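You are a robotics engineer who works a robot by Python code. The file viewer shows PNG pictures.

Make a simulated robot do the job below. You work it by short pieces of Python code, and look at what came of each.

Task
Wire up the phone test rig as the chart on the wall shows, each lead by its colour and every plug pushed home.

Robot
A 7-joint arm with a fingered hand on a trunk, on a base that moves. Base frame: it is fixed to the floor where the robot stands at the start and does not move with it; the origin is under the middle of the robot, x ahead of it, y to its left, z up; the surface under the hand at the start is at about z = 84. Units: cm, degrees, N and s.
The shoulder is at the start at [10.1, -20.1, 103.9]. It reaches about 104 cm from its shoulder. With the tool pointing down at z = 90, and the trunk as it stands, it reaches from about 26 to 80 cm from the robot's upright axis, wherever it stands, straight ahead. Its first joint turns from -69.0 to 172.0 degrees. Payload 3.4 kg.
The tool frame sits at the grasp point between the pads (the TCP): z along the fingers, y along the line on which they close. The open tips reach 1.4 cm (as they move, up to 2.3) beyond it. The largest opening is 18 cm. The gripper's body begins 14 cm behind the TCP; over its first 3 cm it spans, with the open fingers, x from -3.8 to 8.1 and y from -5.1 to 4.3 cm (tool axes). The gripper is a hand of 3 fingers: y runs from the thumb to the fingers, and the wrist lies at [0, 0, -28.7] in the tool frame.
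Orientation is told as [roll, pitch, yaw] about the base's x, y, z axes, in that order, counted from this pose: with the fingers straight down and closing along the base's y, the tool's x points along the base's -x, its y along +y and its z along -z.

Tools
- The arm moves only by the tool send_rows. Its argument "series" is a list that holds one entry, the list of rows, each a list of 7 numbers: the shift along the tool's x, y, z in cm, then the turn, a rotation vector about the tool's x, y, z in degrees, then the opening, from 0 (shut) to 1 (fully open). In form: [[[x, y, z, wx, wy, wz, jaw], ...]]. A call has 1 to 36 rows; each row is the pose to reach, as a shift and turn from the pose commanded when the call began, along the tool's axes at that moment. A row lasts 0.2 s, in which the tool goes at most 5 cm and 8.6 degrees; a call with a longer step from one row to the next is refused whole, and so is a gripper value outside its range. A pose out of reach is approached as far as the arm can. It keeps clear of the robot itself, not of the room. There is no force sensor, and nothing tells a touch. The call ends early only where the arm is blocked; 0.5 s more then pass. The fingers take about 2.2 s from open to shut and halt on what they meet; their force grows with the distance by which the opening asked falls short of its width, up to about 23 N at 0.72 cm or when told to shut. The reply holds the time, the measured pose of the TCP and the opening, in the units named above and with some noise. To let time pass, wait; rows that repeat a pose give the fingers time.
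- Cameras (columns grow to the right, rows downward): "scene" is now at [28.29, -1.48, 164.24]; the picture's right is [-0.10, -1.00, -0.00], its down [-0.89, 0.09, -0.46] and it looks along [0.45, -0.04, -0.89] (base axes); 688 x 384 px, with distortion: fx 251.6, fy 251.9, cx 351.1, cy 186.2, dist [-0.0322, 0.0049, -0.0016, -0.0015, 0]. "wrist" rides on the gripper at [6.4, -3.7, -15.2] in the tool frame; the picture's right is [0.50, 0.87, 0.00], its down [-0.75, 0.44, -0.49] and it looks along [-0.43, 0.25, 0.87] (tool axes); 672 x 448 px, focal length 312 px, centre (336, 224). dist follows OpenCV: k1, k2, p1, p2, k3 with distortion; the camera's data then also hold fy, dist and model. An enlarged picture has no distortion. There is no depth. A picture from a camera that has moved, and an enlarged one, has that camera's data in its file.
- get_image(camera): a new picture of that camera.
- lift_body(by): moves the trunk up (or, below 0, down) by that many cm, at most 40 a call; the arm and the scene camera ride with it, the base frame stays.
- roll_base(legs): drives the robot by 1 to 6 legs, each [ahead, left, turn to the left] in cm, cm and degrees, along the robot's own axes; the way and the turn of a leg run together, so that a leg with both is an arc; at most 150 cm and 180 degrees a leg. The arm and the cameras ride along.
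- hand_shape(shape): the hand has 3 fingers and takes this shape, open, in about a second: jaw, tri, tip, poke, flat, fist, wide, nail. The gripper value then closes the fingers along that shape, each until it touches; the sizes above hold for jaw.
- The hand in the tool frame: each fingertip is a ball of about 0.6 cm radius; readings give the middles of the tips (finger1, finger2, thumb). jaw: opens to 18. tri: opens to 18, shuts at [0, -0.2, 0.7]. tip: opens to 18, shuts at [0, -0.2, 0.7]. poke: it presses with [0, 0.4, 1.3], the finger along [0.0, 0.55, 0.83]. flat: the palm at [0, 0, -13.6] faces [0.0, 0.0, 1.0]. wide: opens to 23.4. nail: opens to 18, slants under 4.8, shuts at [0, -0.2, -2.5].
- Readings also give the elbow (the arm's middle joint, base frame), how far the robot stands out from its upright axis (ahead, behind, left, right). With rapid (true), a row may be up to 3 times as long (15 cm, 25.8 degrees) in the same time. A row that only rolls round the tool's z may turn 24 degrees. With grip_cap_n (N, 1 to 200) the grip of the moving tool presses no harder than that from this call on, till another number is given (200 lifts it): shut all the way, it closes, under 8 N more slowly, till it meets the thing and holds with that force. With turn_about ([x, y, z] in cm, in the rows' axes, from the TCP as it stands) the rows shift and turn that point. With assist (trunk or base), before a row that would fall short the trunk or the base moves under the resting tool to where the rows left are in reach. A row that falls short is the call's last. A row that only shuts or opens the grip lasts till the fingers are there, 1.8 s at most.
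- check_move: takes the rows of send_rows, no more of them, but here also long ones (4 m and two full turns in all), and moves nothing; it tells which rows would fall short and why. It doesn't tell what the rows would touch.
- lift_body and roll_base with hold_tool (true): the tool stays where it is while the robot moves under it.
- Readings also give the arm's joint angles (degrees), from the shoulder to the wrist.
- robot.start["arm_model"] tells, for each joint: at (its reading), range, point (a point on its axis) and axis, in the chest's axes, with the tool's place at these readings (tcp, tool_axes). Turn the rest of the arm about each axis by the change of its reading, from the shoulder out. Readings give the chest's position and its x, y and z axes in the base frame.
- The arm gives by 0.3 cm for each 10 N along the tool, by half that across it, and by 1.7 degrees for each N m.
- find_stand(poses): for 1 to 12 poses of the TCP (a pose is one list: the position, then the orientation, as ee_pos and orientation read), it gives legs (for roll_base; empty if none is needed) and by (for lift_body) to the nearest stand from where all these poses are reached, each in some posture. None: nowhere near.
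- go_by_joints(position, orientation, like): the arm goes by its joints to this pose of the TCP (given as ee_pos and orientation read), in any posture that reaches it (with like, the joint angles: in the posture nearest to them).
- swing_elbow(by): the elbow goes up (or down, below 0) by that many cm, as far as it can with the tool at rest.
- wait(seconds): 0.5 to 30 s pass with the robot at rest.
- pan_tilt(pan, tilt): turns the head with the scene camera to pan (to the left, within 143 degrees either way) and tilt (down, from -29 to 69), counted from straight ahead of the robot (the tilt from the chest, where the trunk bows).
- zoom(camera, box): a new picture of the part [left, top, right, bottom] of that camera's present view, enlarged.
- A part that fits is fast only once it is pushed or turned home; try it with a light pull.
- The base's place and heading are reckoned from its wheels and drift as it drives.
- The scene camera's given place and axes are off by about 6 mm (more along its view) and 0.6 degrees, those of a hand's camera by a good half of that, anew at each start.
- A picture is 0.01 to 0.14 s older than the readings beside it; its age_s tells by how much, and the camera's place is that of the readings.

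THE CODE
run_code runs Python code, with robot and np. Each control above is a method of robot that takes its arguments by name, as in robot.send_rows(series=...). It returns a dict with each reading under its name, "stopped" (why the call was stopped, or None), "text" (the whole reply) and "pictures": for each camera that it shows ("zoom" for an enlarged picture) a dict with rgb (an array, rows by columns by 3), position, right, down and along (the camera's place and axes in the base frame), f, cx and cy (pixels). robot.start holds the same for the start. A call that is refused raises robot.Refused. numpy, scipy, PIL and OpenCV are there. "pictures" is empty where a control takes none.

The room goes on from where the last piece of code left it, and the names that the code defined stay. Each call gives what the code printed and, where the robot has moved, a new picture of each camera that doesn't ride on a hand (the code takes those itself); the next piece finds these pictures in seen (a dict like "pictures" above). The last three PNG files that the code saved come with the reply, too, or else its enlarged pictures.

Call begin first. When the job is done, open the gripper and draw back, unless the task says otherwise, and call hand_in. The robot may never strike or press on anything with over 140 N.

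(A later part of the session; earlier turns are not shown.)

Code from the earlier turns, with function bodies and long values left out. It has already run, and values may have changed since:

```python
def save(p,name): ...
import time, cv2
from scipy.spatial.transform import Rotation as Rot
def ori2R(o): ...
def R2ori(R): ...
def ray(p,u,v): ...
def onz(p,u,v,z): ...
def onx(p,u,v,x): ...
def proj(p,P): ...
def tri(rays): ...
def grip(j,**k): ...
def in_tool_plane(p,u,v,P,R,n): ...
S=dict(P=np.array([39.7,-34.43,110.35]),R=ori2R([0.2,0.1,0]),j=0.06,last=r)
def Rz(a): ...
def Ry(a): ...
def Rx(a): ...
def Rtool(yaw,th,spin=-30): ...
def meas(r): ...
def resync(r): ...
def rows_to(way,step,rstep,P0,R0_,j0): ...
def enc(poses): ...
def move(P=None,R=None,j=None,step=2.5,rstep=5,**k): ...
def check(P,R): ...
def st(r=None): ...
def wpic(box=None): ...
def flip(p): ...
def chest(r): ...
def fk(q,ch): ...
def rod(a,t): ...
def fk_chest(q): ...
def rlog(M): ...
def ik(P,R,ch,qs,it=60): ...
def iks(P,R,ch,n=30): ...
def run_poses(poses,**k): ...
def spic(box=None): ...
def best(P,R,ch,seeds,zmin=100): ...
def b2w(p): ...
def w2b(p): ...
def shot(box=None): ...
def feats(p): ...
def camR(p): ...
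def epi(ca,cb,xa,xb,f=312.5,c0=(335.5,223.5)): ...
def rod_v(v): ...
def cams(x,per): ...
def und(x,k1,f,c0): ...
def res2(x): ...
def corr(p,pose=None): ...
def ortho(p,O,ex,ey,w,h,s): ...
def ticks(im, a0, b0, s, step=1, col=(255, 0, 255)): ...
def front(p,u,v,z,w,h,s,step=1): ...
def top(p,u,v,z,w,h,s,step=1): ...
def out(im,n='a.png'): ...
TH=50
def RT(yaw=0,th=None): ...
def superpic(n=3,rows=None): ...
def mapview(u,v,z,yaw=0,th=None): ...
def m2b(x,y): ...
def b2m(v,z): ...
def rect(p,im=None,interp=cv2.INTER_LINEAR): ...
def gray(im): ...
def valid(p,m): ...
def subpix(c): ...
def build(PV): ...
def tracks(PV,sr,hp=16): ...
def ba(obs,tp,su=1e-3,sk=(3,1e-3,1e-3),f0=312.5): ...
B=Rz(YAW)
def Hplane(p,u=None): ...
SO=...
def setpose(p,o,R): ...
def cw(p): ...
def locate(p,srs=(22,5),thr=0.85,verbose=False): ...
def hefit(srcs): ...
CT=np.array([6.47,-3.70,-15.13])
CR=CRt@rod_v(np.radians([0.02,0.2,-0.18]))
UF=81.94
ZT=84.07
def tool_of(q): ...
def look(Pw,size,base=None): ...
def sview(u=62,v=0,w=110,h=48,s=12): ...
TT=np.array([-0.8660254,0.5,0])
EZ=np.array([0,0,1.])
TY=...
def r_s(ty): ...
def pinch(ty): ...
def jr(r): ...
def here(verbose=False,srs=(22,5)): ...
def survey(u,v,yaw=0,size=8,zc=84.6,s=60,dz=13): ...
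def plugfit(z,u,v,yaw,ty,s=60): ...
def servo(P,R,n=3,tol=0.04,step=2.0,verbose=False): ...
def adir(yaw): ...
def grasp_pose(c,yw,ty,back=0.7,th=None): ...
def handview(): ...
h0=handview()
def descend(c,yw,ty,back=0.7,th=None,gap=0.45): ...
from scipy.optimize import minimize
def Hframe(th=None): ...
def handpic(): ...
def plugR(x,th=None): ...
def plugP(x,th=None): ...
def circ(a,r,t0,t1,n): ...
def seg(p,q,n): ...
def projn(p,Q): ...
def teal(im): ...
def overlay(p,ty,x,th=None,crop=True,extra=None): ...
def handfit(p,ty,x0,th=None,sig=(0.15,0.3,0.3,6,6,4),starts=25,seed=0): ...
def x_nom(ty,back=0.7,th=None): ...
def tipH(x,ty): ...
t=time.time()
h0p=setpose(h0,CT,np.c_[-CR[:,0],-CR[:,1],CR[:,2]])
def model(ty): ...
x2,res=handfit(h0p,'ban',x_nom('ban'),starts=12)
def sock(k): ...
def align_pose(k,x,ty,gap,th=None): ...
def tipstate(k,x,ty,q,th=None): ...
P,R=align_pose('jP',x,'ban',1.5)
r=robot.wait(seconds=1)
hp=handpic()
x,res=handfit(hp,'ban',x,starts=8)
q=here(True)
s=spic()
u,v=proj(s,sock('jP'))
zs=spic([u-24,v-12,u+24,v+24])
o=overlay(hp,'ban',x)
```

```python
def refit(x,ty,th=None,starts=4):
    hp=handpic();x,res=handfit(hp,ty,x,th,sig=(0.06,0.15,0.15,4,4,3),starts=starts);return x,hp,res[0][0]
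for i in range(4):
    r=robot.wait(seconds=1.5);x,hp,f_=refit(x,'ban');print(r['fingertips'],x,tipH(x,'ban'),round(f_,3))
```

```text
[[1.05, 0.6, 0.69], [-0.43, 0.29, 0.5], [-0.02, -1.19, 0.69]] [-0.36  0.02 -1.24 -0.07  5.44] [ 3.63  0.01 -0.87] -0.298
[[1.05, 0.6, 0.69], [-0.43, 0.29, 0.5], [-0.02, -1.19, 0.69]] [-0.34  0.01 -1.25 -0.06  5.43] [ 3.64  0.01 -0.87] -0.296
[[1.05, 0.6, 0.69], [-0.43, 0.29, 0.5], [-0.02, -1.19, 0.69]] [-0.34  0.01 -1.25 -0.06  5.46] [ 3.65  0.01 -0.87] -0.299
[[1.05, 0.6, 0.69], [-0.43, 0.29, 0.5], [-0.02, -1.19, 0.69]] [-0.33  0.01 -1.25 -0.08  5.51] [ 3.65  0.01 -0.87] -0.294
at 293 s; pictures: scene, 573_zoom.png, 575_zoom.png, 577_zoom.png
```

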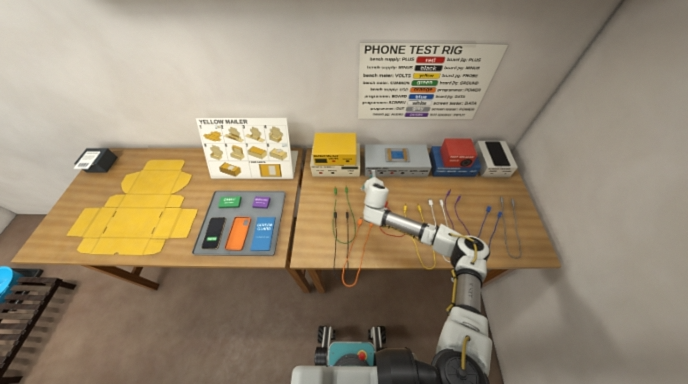

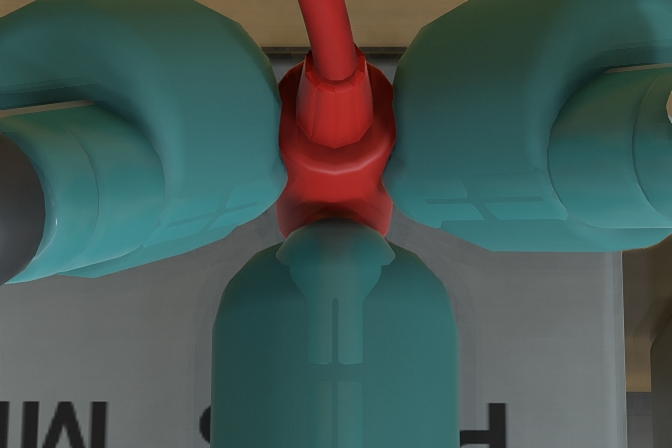

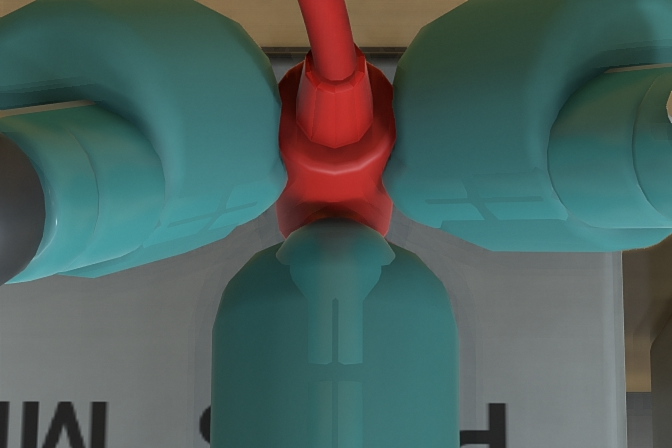

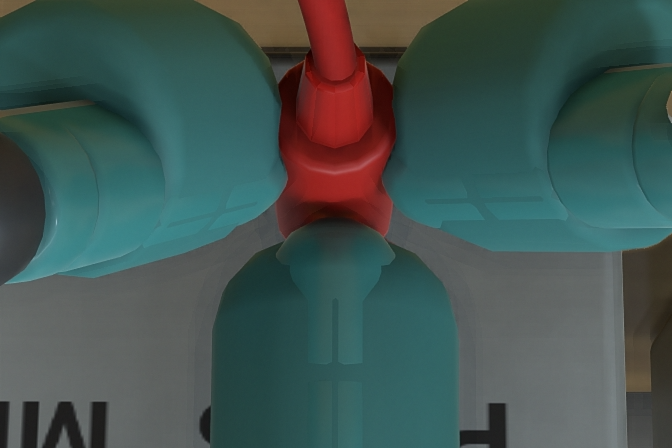

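```python
def align(k,x,ty,gap,n=4,tol=0.025,off=(0,0),th=None,v=True):
    for i in range(n+1):
        S['last']=robot.wait(seconds=0.5);x,hp,f_=refit(x,ty,th);q=here();tip,ang=tipstate(k,x,ty,q,th)
        if v: print('align tip',tip,'ang',ang,'x',x,q.get('n'))
        if i==n or (np.abs(tip[1:]-off).max()<tol and abs(tip[0]+gap)<0.1 and np.abs(ang).max()<0.7): break
        P,R=align_pose(k,x,ty,gap,th);P=P+b2w([0,*off]);Pm,Rm=tool_of(q)
        if np.abs(ang).max()<0.5: move(S['P']+b2w(np.r_[-gap,off]-tip),step=0.5)
        else: move(S['P']+P-Pm,R@Rm.T@S['R'],step=0.5,rstep=2)
    return x,hp,q
x,hp,q=align('jP',x,'ban',0.35)
ims=[overlay(hp,'ban',x)]
for i in range(3):
    r=move(S['P']+b2w([0.25,0,0]),step=0.25);r=robot.wait(seconds=0.5)
    x,hp,f_=refit(x,'ban');q=here();print(tipstate('jP',x,'ban',q),x,'tool',w2b(tool_of(q)[0]),'cmd',w2b(S['P']),r['fingertips'])
    ims.append(overlay(hp,'ban',x))
out(np.hstack([cv2.resize(i,None,fx=0.7,fy=0.7,interpolation=cv2.INTER_AREA) for i in ims]))
```

```text
align tip [-1.47 -0.2  -0.07] ang [-1.09  2.89 -0.23] x [-0.32  0.02 -1.26 -0.08  5.48] 107
align tip [-0.32 -0.03  0.14] ang [-0.25  0.77 -0.17] x [-0.29  0.01 -1.27 -0.26  6.26] 85
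align tip [-0.29  0.05 -0.1 ] ang [ 0.33 -0.24  0.41] x [-0.3   0.01 -1.27 -0.19  5.97] 88
align tip [-0.36  0.05  0.02] ang [0.26 0.06 0.41] x [-0.28  0.01 -1.28 -0.26  6.26] 86
align tip [-0.35 -0.05  0.03] ang [ 0.23 -0.01  0.41] x [-0.28  0.01 -1.27 -0.29  6.2 ] 86
(array([-0.14, -0.05,  0.04]), array([0.25, 0.13, 0.41])) [-0.27  0.01 -1.28 -0.27  6.34] tool [78.21 20.03 88.36] cmd [78.29 20.12 88.5 ] [[1.05, 0.6, 0.69], [-0.43, 0.29, 0.5], [-0.02, -1.19, 0.69]]
(array([ 0.06, -0.13,  0.04]), array([ 0.34, -0.17,  0.42])) [-0.29  0.01 -1.28 -0.19  6.02] tool [78.42 19.95 88.37] cmd [78.54 20.12 88.5 ] [[1.05, 0.6, 0.69], [-0.43, 0.29, 0.5], [-0.02, -1.19, 0.69]]
(array([ 0.34, -0.  ,  0.02]), array([ 2.41, -0.21,  0.64])) [-0.27 -0.02 -1.31  1.9   5.98] tool [78.69 19.96 88.4 ] cmd [78.79 20.12 88.5 ] [[1.05, 0.6, 0.69], [-0.43, 0.29, 0.5], [-0.02, -1.19, 0.69]]
at 302 s; pictures: scene, a.png
```

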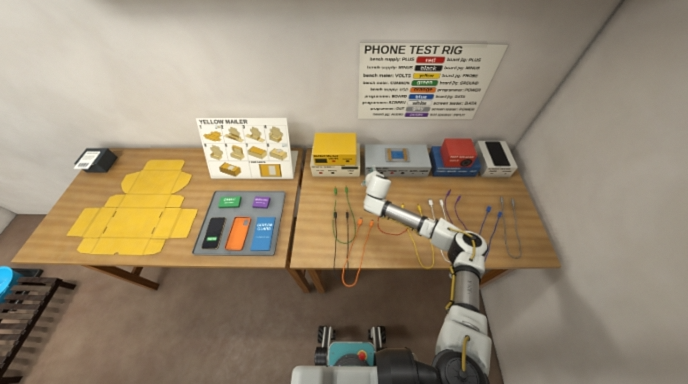

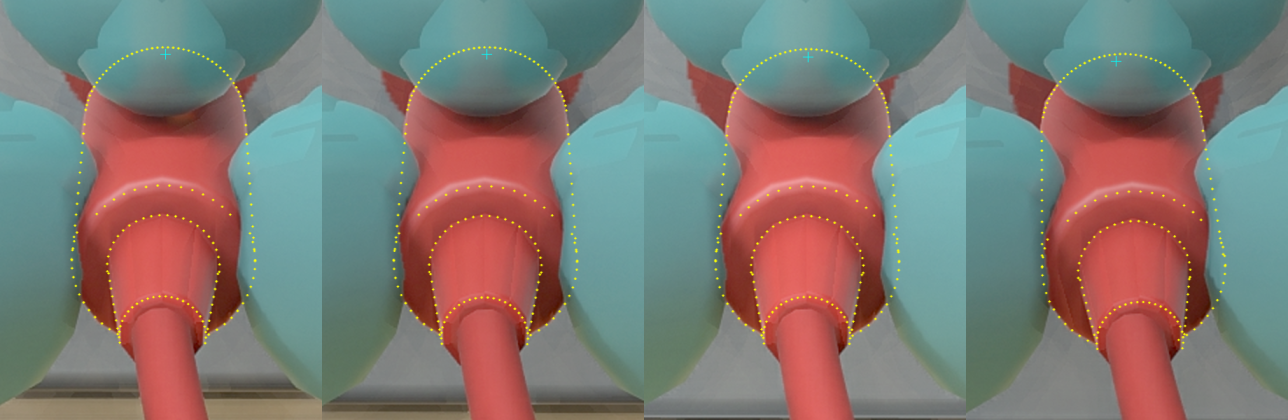

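```python
ims=[]
r=move(S['P']+b2w([0.1,0.1,0]),step=0.25)
for i in range(4):
    r=move(S['P']+b2w([0.25,0,0]),step=0.25);r=robot.wait(seconds=0.5)
    x,hp,f_=refit(x,'ban');q=here();print(tipstate('jP',x,'ban',q),x,'tool',w2b(tool_of(q)[0]),'cmd',w2b(S['P']),r['fingertips'])
    ims.append(overlay(hp,'ban',x))
out(np.hstack([cv2.resize(i,None,fx=0.7,fy=0.7,interpolation=cv2.INTER_AREA) for i in ims]))
```

```text
(array([ 0.63, -0.  , -0.01]), array([1.5 , 1.33, 0.55])) [-0.28 -0.04 -1.41  1.03  7.58] tool [79.01 20.04 88.35] cmd [79.14 20.22 88.5 ] [[1.03, 0.5, 0.69], [-0.46, 0.17, 0.49], [-0.02, -1.19, 0.69]]
(array([ 0.94, -0.14, -0.09]), array([0.33, 0.46, 0.42])) [-0.29 -0.   -1.48 -0.18  6.62] tool [79.33 19.95 88.41] cmd [79.39 20.22 88.5 ] [[0.77, 0.47, 0.61], [-0.83, 0.54, 0.75], [0.01, -1.08, 0.68]]
(array([ 1.2 , -0.16, -0.07]), array([-0.09,  1.88,  0.37])) [-0.29 -0.   -1.6  -0.59  8.07] tool [79.61 19.96 88.44] cmd [79.64 20.22 88.5 ] [[0.77, 0.51, 0.72], [-0.85, 0.57, 0.6], [0.0, -1.03, 0.72]]
(array([ 1.36, -0.47, -0.13]), array([-3.91,  2.57, -0.05])) [-0.28 -0.05 -1.65 -4.44  8.79] tool [79.78 19.97 88.38] cmd [79.89 20.22 88.5 ] [[0.8, 0.47, 0.68], [-0.77, 0.47, 0.69], [0.08, -0.97, 0.59]]
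at 308 s; pictures: scene, a.png
```

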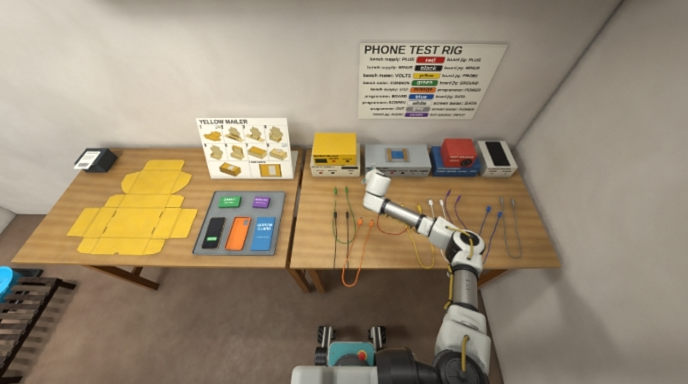

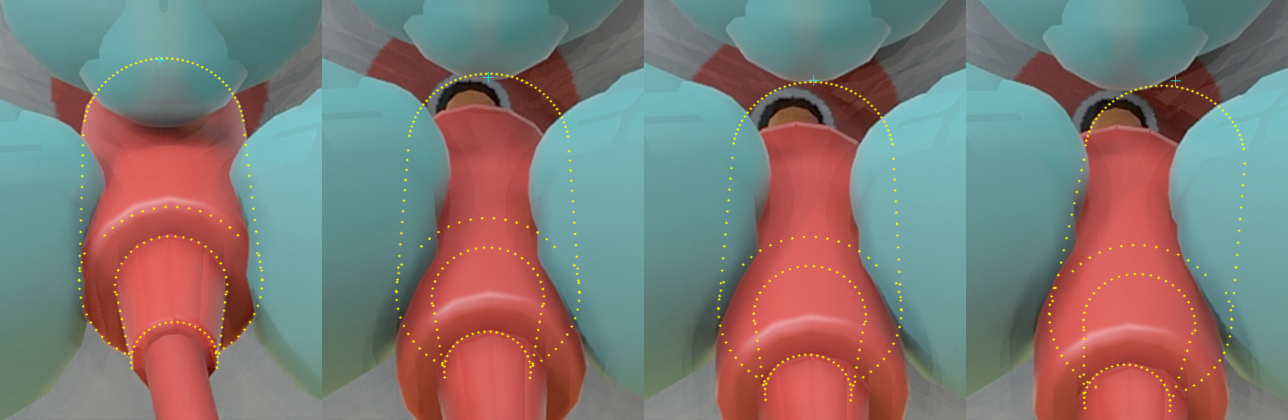

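```python
r=move(S['P']+b2w([-0.4,0,0.5]),step=0.3)
r=move(S['P']+b2w([-0.5,0,0.5]),j=jr(1.8),step=0.4)
r=move(S['P']+b2w([-1,0,3]),step=1)
r=move(b2w([74,21,93]),RT(-35,35),step=1.5);r=robot.wait(seconds=0.5)
q=here(True);z=look(sock('jP')-b2w([2,0,0]),7,q);save(flip(z),'a.png')
out(top(z,79,20.1,87.08,8,8,60),'b.png')
```

```text
locate n 88 / 88 med 0.052 dx [ 0.03 -0.08  0.01  0.13 -0.06 -0.  ]
at 314 s; pictures: scene, a.png, b.png
```

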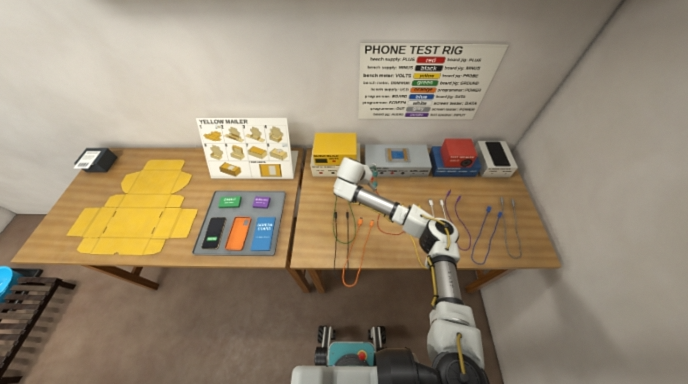

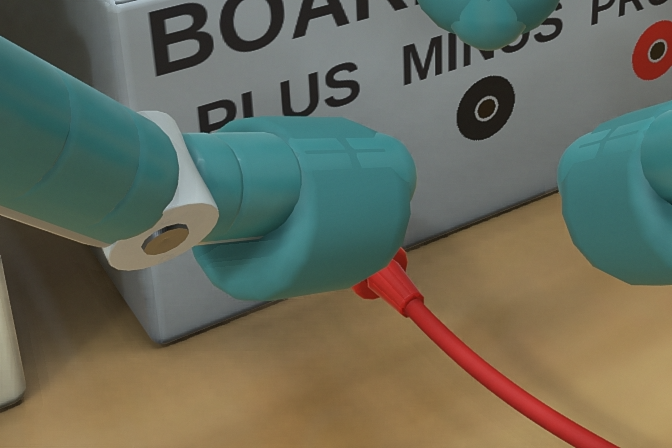

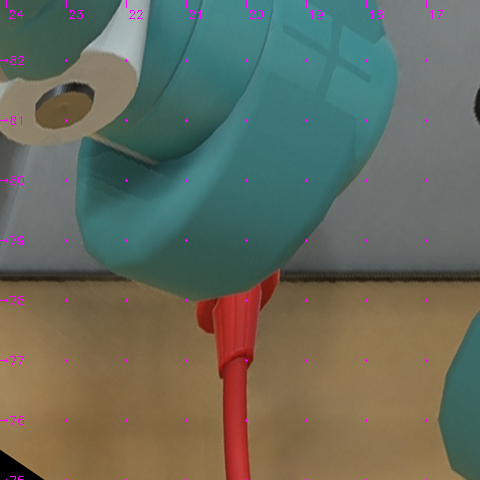

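```python
r=move(b2w([77,21,95]),RT(-50,35),step=1.5);r=robot.wait(seconds=0.5)
q=here(True);z=look(sock('jP')-b2w([2,0,0]),7,q)
def side(p,u,v,z,w,h,s,step=1):
    # seen from the left: picture right = -u
    return ticks(ortho(p,b2w([u,v,z]),b2w([-1,0,0]),[0,0,-1],w,h,s),u,z,s,step)
out(np.hstack([flip(z)['rgb'],side(z,79,SO['jP'][0],87,8,7.467,60)]))
```

```text
locate n 61 / 62 med 0.083 dx [-0.07  0.04  0.11  0.02 -0.09  0.02]
at 316 s; pictures: scene, a.png
```

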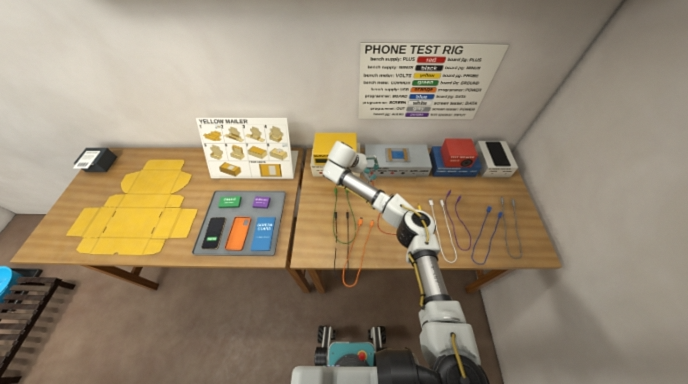

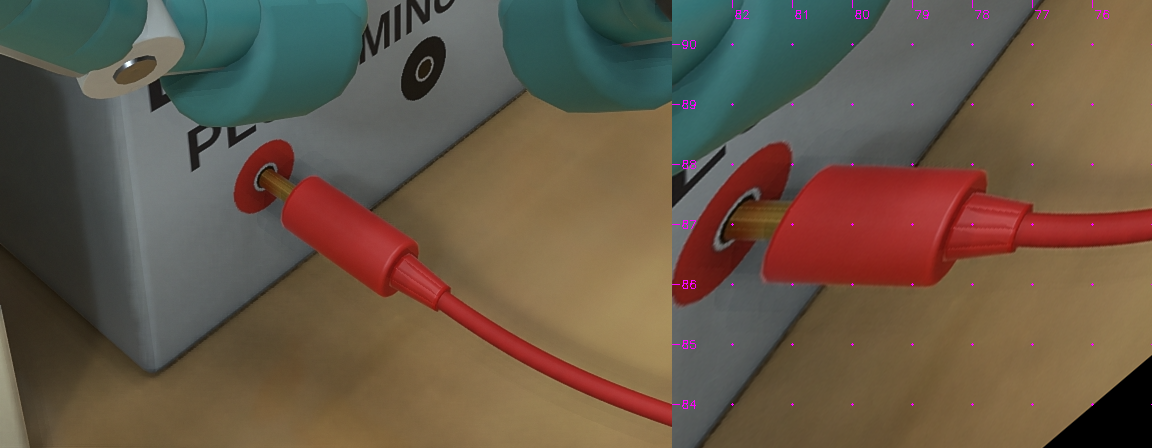

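```python
def push_pose(k,urear,th=55,behind=0.65,r=1.0,dz=0.0):
    R=RT(0,th);pp=b2w([urear-behind,SO[k][0],SO[k][1]+dz]);return pp-R@(0.7*EZ-0.5*r*TT),R
Pp,Rp=push_pose('jP',78.3,dz=0.05)
r=move(Pp+[0,0,4],Rp,j=jr(1.6),step=1.5);r=move(Pp+[0,0,1.8],step=1);q=servo(Pp+[0,0,1.8],Rp,n=1)
r=move(S['P']-[0,0,1.8],step=0.6);q=servo(Pp,Rp,n=2,verbose=True)
hs=[handview()['rgb']]
r=move(j=jr(1.0),grip_cap_n=8);r=robot.wait(seconds=1);print(r['fingertips'],r['gripper_width']);hs.append(handview()['rgb'])
out(np.hstack(hs))
```

```text
servo [ 0.    0.   -0.06] [ 0.35 -0.28  0.16] 104
servo [-0.01 -0.02  0.02] [-0.17  0.24  0.17] 102
servo [-0.01 -0.02  0.01] [-0.17  0.23  0.17] 102
[[0.9, 0.53, 0.64], [-0.86, 0.46, 0.68], [-0.04, -0.94, 0.82]] 0.69
at 327 s; pictures: scene, a.png
```

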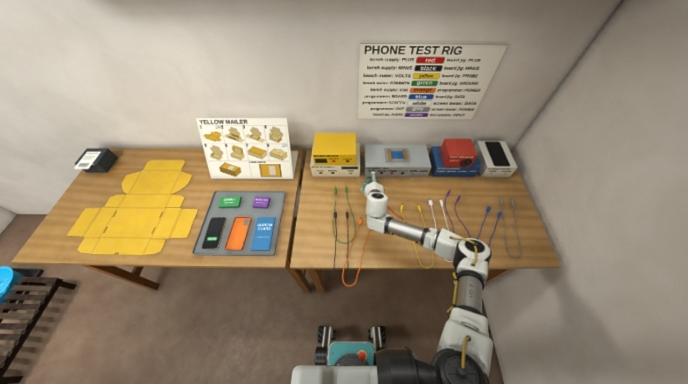

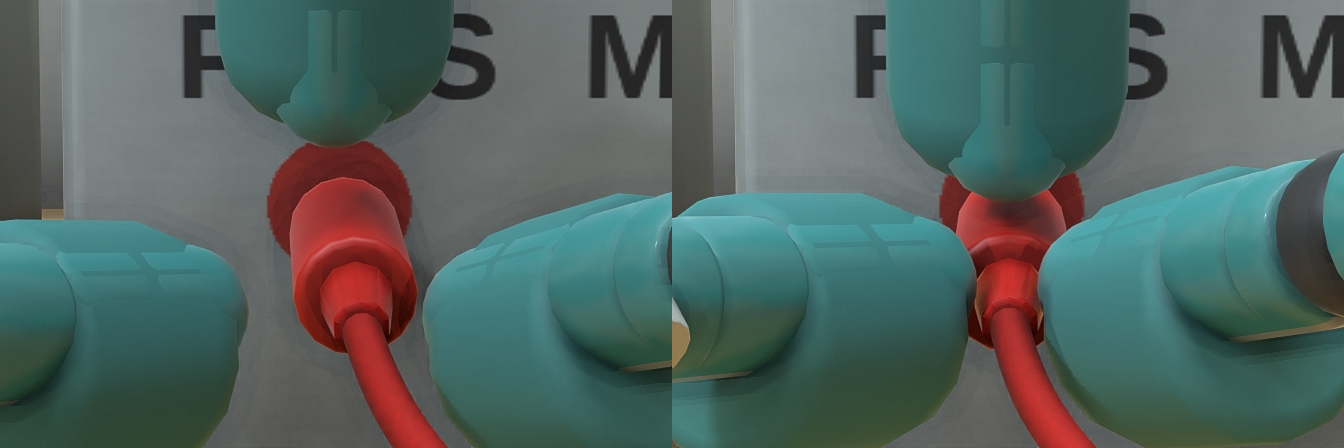

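```python
hs=[]
for i in range(5):
    r=move(S['P']+b2w([0.3,0,0]),step=0.3);r=robot.wait(seconds=0.5);q=here()
    print('tool-Pp',w2b(tool_of(q)[0]-Pp),'lag',w2b(S['P']-tool_of(q)[0]),r['fingertips'],r['gripper_width']);hs.append(handview()['rgb'][100:420,206:466])
out(np.hstack(hs))
```

```text
tool-Pp [ 0.29 -0.05  0.  ] lag [0.04 0.21 0.11] [[0.9, 0.53, 0.64], [-0.86, 0.46, 0.68], [0.01, -1.11, 0.67]] 1.0
tool-Pp [ 0.42 -0.09  0.03] lag [0.21 0.25 0.08] [[0.9, 0.49, 0.61], [-0.6, 0.37, 0.68], [0.05, -1.03, 0.77]] 0.68
tool-Pp [ 0.71 -0.08  0.09] lag [0.22 0.24 0.03] [[0.85, 0.49, 0.7], [-0.49, 0.26, 0.65], [-0.08, -1.02, 0.64]] 0.71
tool-Pp [ 1.17 -0.08  0.1 ] lag [0.07 0.25 0.01] [[1.05, 0.7, 0.82], [-0.68, 0.47, 0.71], [0.01, -1.19, 0.78]] 0.68
tool-Pp [ 1.37 -0.03  0.02] lag [0.16 0.2  0.1 ] [[1.05, 0.7, 0.82], [-0.68, 0.47, 0.71], [0.01, -1.19, 0.78]] 0.69
at 334 s; pictures: scene, a.png
```

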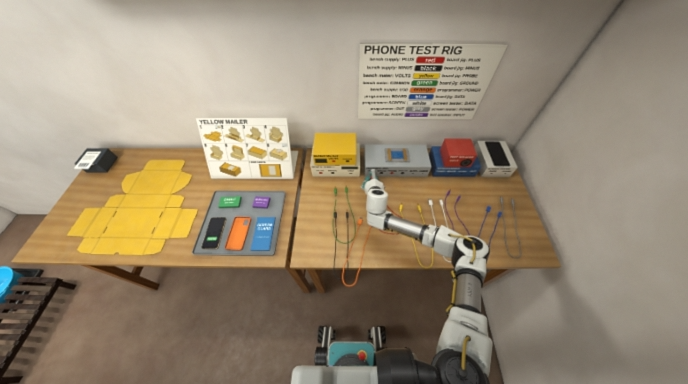

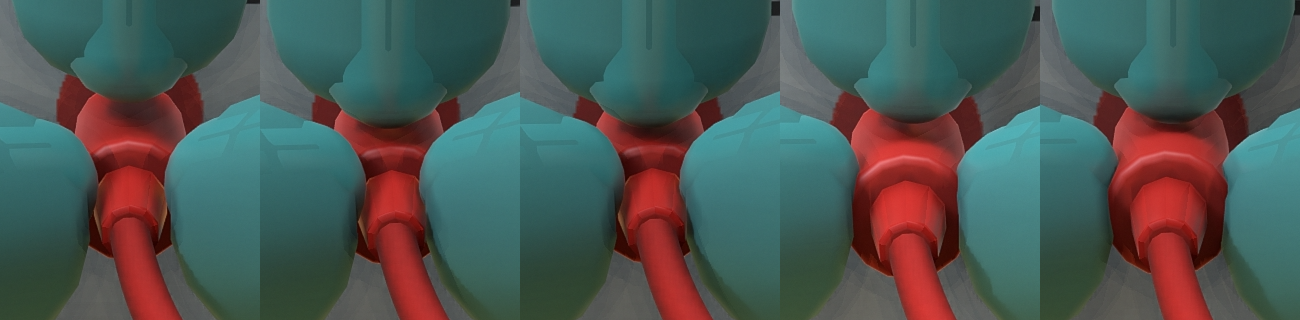

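```python
def release(ty='ban'):
    move(j=jr(r_s(ty)+0.35));move(S['P']+b2w([-0.3,0,0.6]),step=0.4);move(S['P']+b2w([-1,0,3]),step=1.2)
def inspect(k,yaw=-45,th=30,size=7):
    v,z=SO[k];move(b2w([77.5,v+(0.5 if yaw<0 else -0.5),z+8]),RT(yaw,th),step=2,rstep=7);S['last']=robot.wait(seconds=0.5)
    q=here();zz=look(sock(k)-b2w([1.5,0,0]),size,q)
    return zz,top(zz,UF-2,v,z,4,6,70)
release();zz,im=inspect('jP');out(np.hstack([flip(zz)['rgb'][:420],im]))
```

```text
at 339 s; pictures: scene, a.png
```

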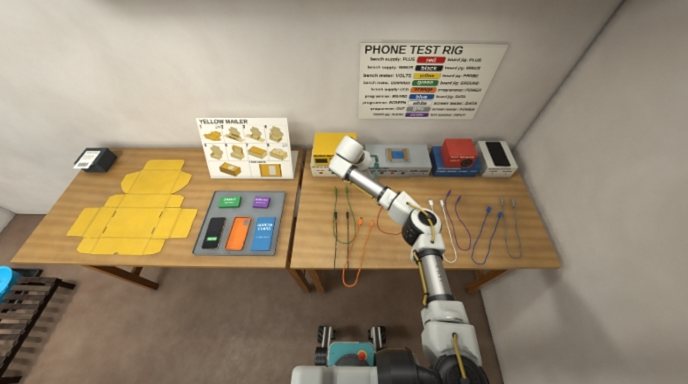

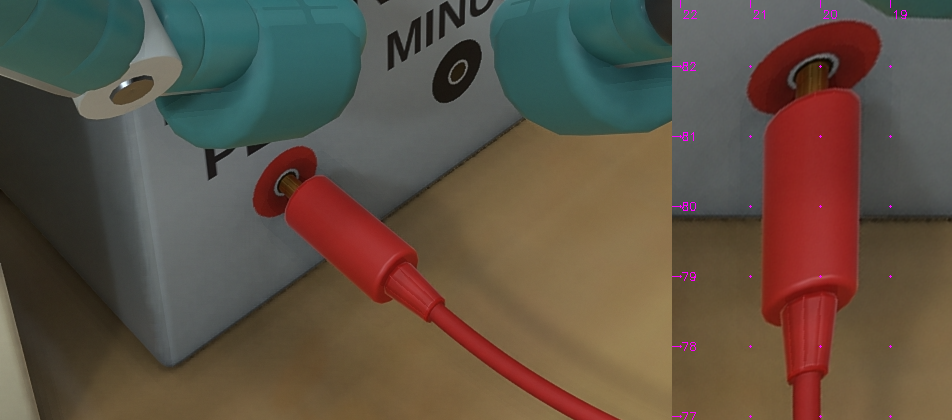

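```python
def tripod_pose(k,urear,th=62,fromrear=0.7,dz=0.0,dv=0.0):
    R=RT(0,th);pp=b2w([urear+fromrear,SO[k][0]+dv,SO[k][1]+dz]);return pp-R@(0.7*EZ),R
Pp,Rp=tripod_pose('jP',78.55,dz=-0.1)
r=move(Pp+[0,0,4]-b2w([0.5,0,0]),Rp,j=jr(1.75),step=1.5);r=move(Pp+[0,0,2.4],step=1);q=servo(Pp+[0,0,2.4],Rp,n=1)
r=move(S['P']-[0,0,2.4],step=0.6);q=servo(Pp,Rp,n=2,verbose=True);st()
hs=[handview()['rgb']]
r=move(j=0,grip_cap_n=20);r=robot.wait(seconds=1);print(r['fingertips'],r['gripper_width']);hs.append(handview()['rgb'])
q=here();print(w2b(tool_of(q)[0]-Pp))
out(np.hstack(hs))
```

```text
servo [-0.17 -0.07 -0.07] [ 0.07 -0.    0.12] 95
servo [0.01 0.1  0.01] [ 0.08 -0.01  0.14] 98
servo [ 0.01 -0.06 -0.02] [ 0.01 -0.06 -0.37] 98
P [80.31 11.71 87.42] err [-0.01 -0.21 -0.01] rerr [-0.29  0.41  0.29] w 2.29 elbow [29.76, -10.47, 108.44] q [65.6, 30.6, -96.0, 85.5, -2.0, -54.6, 35.9]
[[0.63, 0.59, 0.67], [-0.93, 0.54, 0.68], [-0.03, -0.85, 0.63]] 1.15
[0.05 0.06 0.18]
at 352 s; pictures: scene, a.png
```

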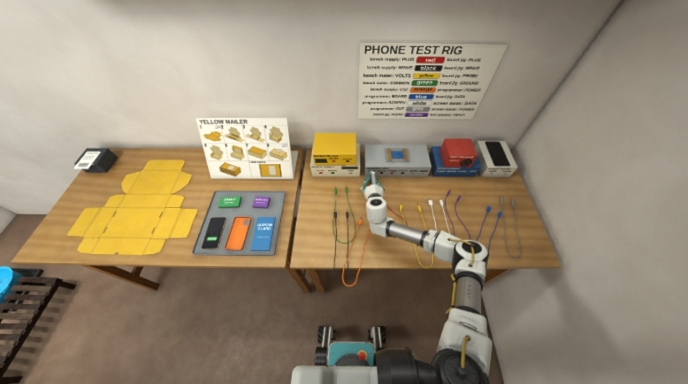

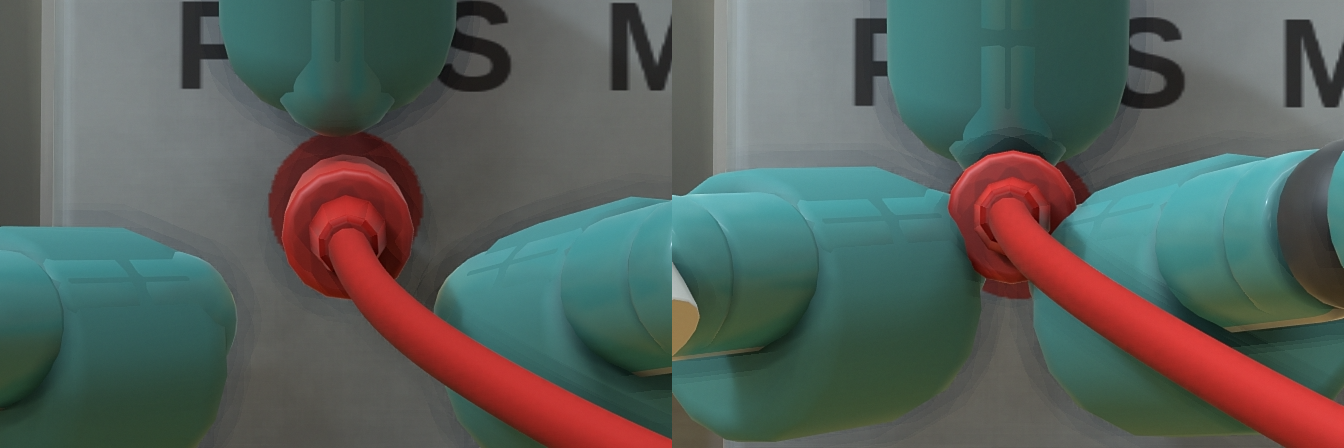

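```python
r=move(S['P']-[0,0,0.3],step=0.3);r=robot.wait(seconds=0.5);hs=[handview()['rgb'][100:420,206:466]]
for i in range(4):
    r=move(S['P']+b2w([0.3,0,0]),step=0.3);r=robot.wait(seconds=0.5);q=here()
    print('tool-Pp',w2b(tool_of(q)[0]-Pp),'lag',w2b(S['P']-tool_of(q)[0]),r['fingertips'],r['gripper_width']);hs.append(handview()['rgb'][100:420,206:466])
out(np.hstack(hs))
```

```text
tool-Pp [0.1  0.09 0.1 ] lag [ 0.18  0.13 -0.29] [[0.62, 0.44, 0.62], [-1.04, 0.59, 0.51], [0.02, -0.92, 0.57]] 1.2
tool-Pp [0.3  0.14 0.11] lag [ 0.28  0.08 -0.3 ] [[0.62, 0.44, 0.62], [-0.99, 0.43, 0.52], [-0.09, -1.03, 0.65]] 1.25
tool-Pp [0.4  0.18 0.12] lag [ 0.48  0.04 -0.3 ] [[0.62, 0.44, 0.62], [-0.99, 0.43, 0.52], [-0.09, -1.03, 0.65]] 1.24
tool-Pp [0.83 0.16 0.13] lag [ 0.36  0.06 -0.31] [[0.62, 0.44, 0.62], [-0.99, 0.43, 0.52], [-0.09, -1.03, 0.65]] 1.26
at 364 s; pictures: scene, a.png
```

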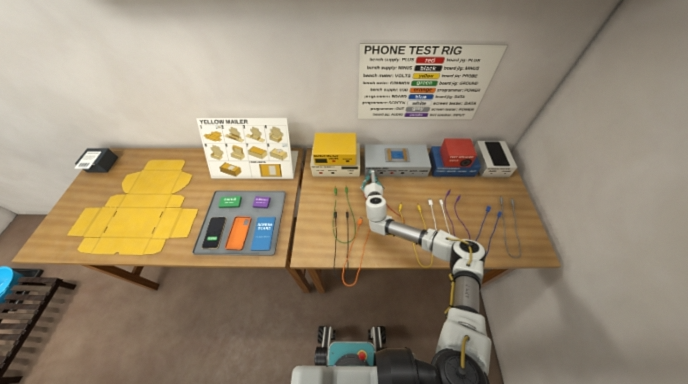

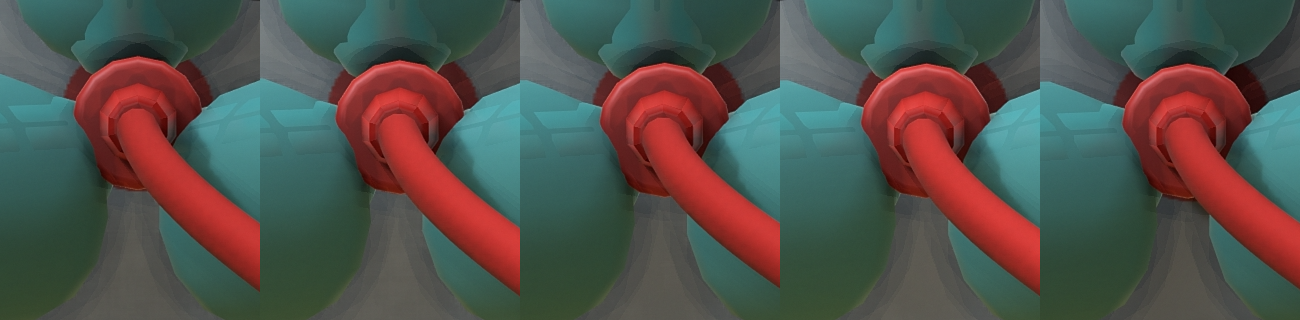

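```python
r=move(S['P']+b2w([-0.3,0,0.15]),step=0.3)
move(j=jr(1.8));h=handview()['rgb'][:420];move(S['P']+b2w([-0.2,0,1.5]),step=0.5);move(S['P']+b2w([-1,0,3]),step=1.2)
zz,im=inspect('jP');out(np.hstack([h[:,150:520],flip(zz)['rgb'][:420],im]))
```

```text
at 374 s; pictures: scene, a.png
```

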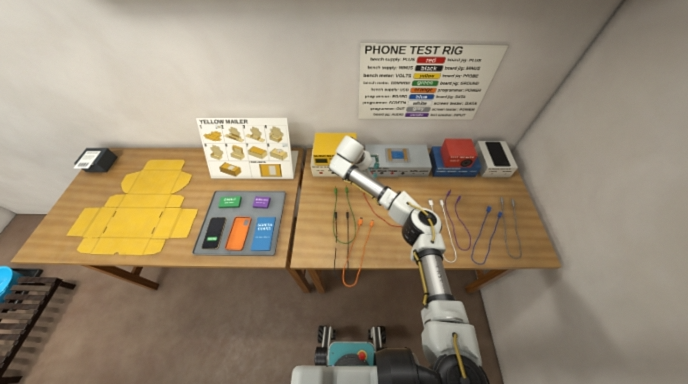

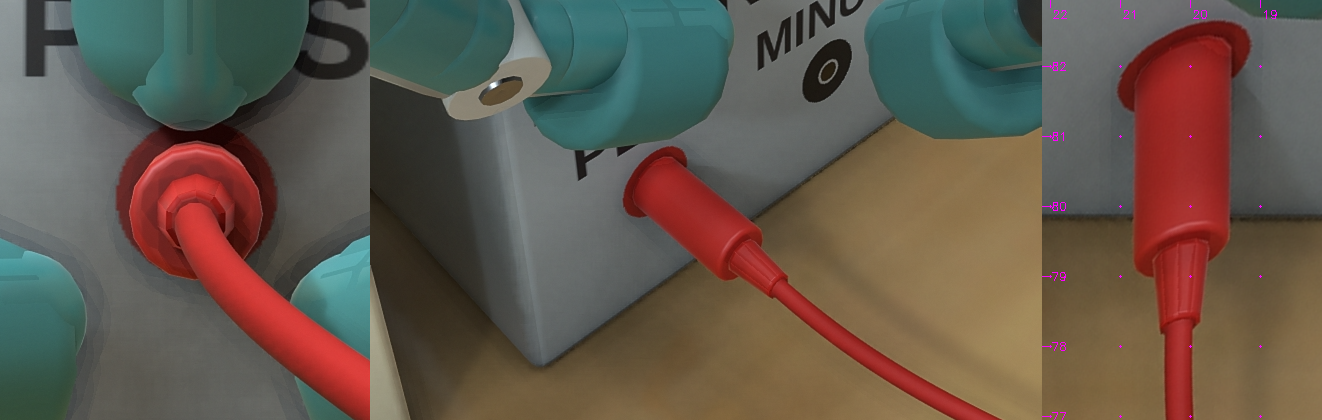

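```python
def park(v=-30,z=115):
    P=w2b(S['P'])
    if P[2]<97: move(b2w([min(P[0],76),P[1],98]),step=2.5)
    move(b2w([68,v,z]),RT(-10,40),step=4,rstep=7)
park();out(sview(v=15,u=57,w=80,h=54,s=12),'b.png')
```

```text
at 379 s; pictures: scene, b.png
```

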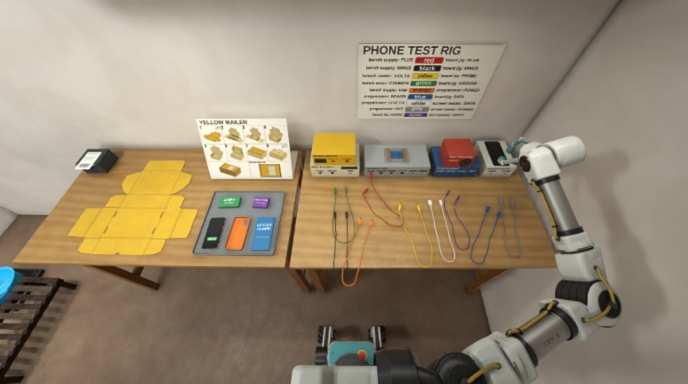

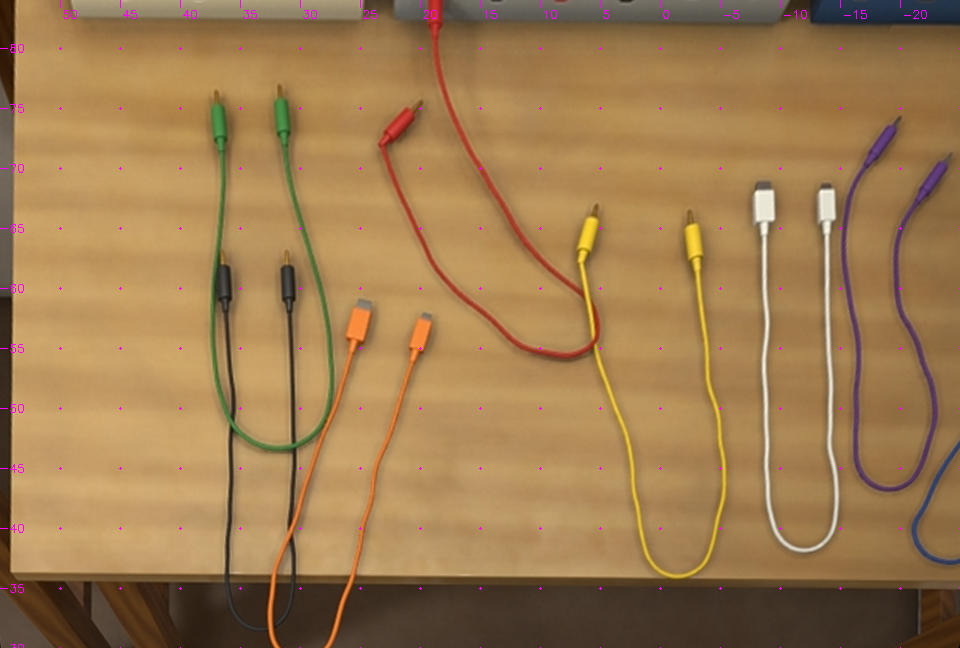

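```python
def small(im,f=0.6): return cv2.resize(im,None,fx=f,fy=f,interpolation=cv2.INTER_AREA)
def row(ims,h=360): return np.hstack([cv2.resize(i,(int(i.shape[1]*h/i.shape[0]),h),interpolation=cv2.INTER_AREA) for i in ims])
def findplug(u,v,yaw,ty,syaw=None):
    z,im=survey(u,v,yaw=0 if syaw is None else syaw,size=9,zc=ZT+TY[ty]['h']/2)
    best=None
    c,yw,o=plugfit(z,u,v,yaw,ty);c,yw,o=plugfit(z,c[0],c[1],yw,ty);print('plug',c,round(yw,1));return c,yw,o
ZT=83.95
def grasp_pose(c,yw,ty,back=0.7,th=None):
    R=RT(yw,th);pp=b2w([c[0],c[1],84.67])-back*adir(yw);return pp-R@pinch(ty),R
def pick(c,yw,ty,back=0.7,th=None,gap=0.45,sq=0.2,cap=5,lift=3,low=0.0):
    Pg,Rg=descend(c,yw,ty,back,th,gap);rs=r_s(ty)
    move(S['P']-[0,0,0.5],step=0.5);robot.wait(seconds=0.5);h0=handview()['rgb'][100:420,206:466]
    move(j=jr(rs+0.15),grip_cap_n=cap);move(S['P']-[0,0,0.08+low]);move(j=jr(rs-0.02));robot.wait(seconds=0.5)
    move(j=jr(rs-sq));r=robot.wait(seconds=1.2);q=here();print('closed',w2b(tool_of(q)[0]-Pg),r['fingertips'],r['gripper_width'])
    h1=handview()['rgb'][100:420,206:466]
    move(S['P']+[0,0,0.8],step=0.4);move(S['P']+[0,0,lift-0.8],step=0.6);r=robot.wait(seconds=1);print('lifted',r['fingertips'],r['gripper_width'])
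    x0=x_nom(ty,back,th);x0[0]+=0.05;x0[2]-=0.2
    hp=handpic();x,res=handfit(hp,ty,x0,th,sig=(0.02,0.25,0.25,6,6,4),starts=8);print('x',x,round(res[0][0],3))
    return x,[h0,h1,overlay(hp,ty,x,th)]
def refit(x,ty,th=None,starts=3):
    hp=handpic();a=x[0];x,res=handfit(hp,ty,x,th,sig=(1e-4,0.15,0.15,4,4,3),starts=starts);x[0]=a;return x,hp,res[0][0]
c,yw,o=findplug(73.6,21.8,-45,'ban');out(o)
```

```text
locate n 114 / 117 med 0.099 dx [ 0.07  0.    0.03  0.08 -0.12  0.03]
plug [73.  22.8] -42.9
at 384 s; pictures: scene, a.png
```

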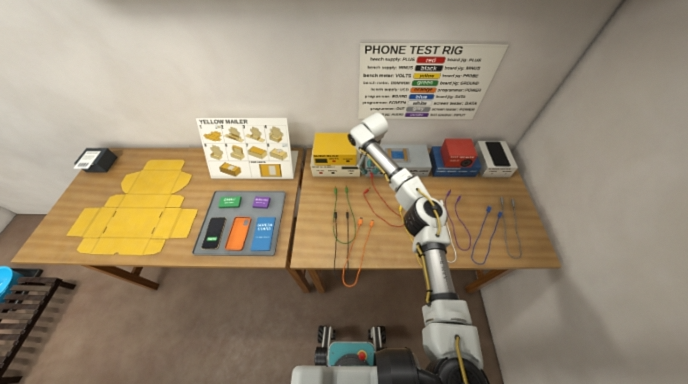

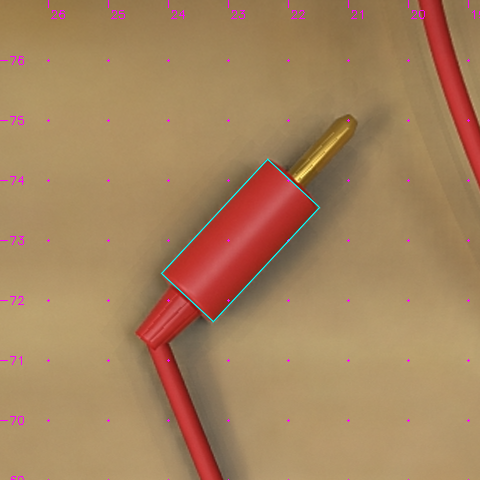

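```python
def survey(u,v,yaw=0,size=8,zc=84.6,s=60,dz=13):
    P=w2b(S['P'])
    if P[2]<94: move(b2w([min(P[0],75),P[1],96]),step=2.5)
    r=move(b2w([min(u+3.5,74),v,ZT+dz]),RT(yaw,8),rstep=7,step=3);S['last']=robot.wait(seconds=0.5)
    q=here();z=look(b2w([u,v,zc]),size,q);return z,top(z,u,v,zc,size,size,s,1)
move(S['P']-b2w([4,0,0]))
x,ims=pick(c,yw,'ban');out(row(ims))
```

```text
closed [-0.01  0.08 -0.12] [[0.74, 0.64, 0.62], [-0.53, 0.27, 0.56], [0.04, -1.14, 0.59]] 1.33
lifted [[0.89, 0.64, 0.57], [-0.6, 0.29, 0.6], [0.04, -1.2, 0.82]] 1.37
x [-0.45 -0.01 -1.12 -1.89 -0.5 ] -0.265
at 404 s; pictures: scene, a.png
```

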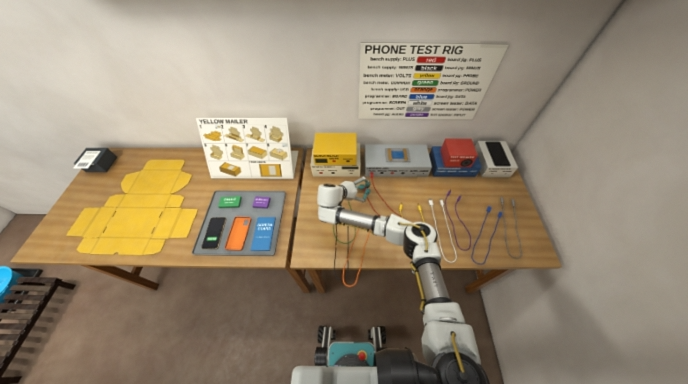

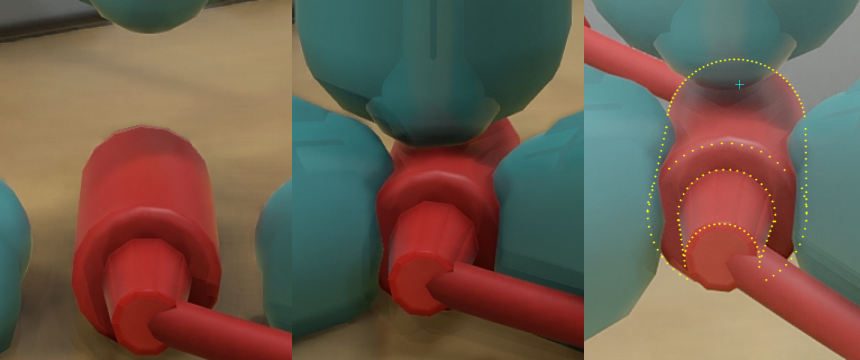

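```python
def carry(k,x,ty,zup=93,via=None,th=None,gap=2.0):
    P,R=align_pose(k,x,ty,gap,th);Pb=w2b(P);C=w2b(S['P']);zc=max(zup,Pb[2])
    move(b2w([min(C[0],74),C[1],zc]),step=1.2)
    for w_ in (via or []): move(b2w(w_),R,step=1.2,rstep=3)
    move(b2w([Pb[0]-2,Pb[1],zc]),R,step=1.2,rstep=3);move(P,R,step=1.0)
    r=robot.wait(seconds=0.8);S['last']=r;hp=handpic();a=x[0]
    x,res=handfit(hp,ty,x,th,sig=(1e-4,0.2,0.2,7,7,4),starts=8);x[0]=a;q=here();tip,ang=tipstate(k,x,ty,q,th)
    print('carried x',x,round(res[0][0],3),'tip',tip,'ang',ang,r['fingertips'],r['joint angles']);return x,overlay(hp,ty,x,th)
x,o=carry('sP',x,'ban');out(row([o,flip(wpic())['rgb']],400))
```

```text
carried x [-0.45  0.01 -1.19 -1.26 -1.95] -0.268 tip [-2.16 -0.11 -0.33] ang [ 0.73 -1.74 -0.26] [[0.93, 0.6, 0.68], [-0.59, 0.41, 0.44], [0.04, -1.2, 0.82]] [74.9, -0.6, -101.7, 68.6, 24.1, -65.0, 30.9]
at 415 s; pictures: scene, a.png
```

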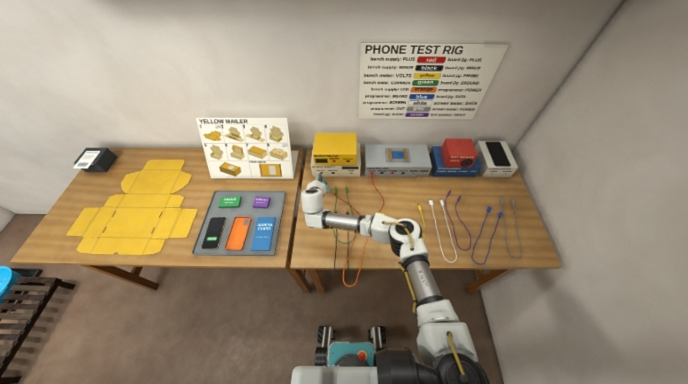

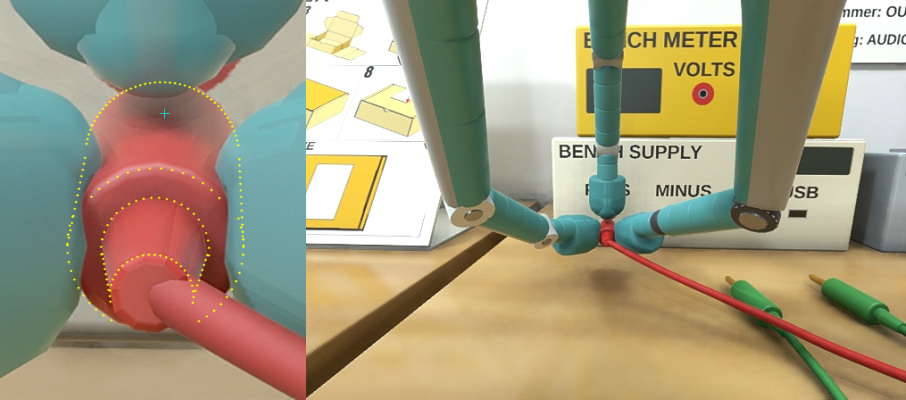

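```python
hp=handpic();x_,res=handfit(hp,'ban',x,sig=(1e-4,0.2,0.2,7,7,4),starts=25)
for f_,xx in res[::3]: print(round(f_,4),xx,tipH(xx,'ban'))
raw=cv2.resize(hp['rgb'],None,fx=2,fy=2,interpolation=cv2.INTER_CUBIC)[296:896,442:902]
g=cv2.GaussianBlur((hp['rgb'].astype(np.float32)/255)**0.6,(0,0),1.2);gm=np.sqrt((cv2.Sobel(g,5,1,0)**2+cv2.Sobel(g,5,0,1)**2).sum(2))
gm=cv2.resize(np.clip(np.sqrt(gm)*400,0,255).astype(np.uint8),None,fx=2,fy=2)[296:896,442:902]
out(np.hstack([raw,overlay(hp,'ban',x_),np.dstack([gm]*3)]))
```

```text
-0.271 [-0.45  0.   -1.24 -0.64 -1.97] [ 3.55 -0.04 -1.38]
-0.271 [-0.45  0.   -1.24 -0.66 -1.97] [ 3.55 -0.04 -1.38]
-0.2709 [-0.45  0.   -1.24 -0.67 -1.98] [ 3.55 -0.05 -1.38]
-0.2709 [-0.45  0.   -1.24 -0.65 -1.94] [ 3.55 -0.04 -1.38]
-0.2706 [-0.45  0.   -1.24 -0.64 -1.96] [ 3.55 -0.04 -1.38]
-0.2704 [-0.45  0.   -1.24 -0.64 -1.87] [ 3.55 -0.04 -1.37]
-0.2703 [-0.45  0.   -1.24 -0.65 -1.99] [ 3.55 -0.04 -1.38]
-0.2688 [-0.45  0.   -1.24 -0.67 -1.94] [ 3.55 -0.04 -1.38]
-0.2209 [-0.45 -0.02 -1.24 -3.51 -0.61] [ 3.54 -0.26 -1.28]
at 415 s; pictures: a.png
```

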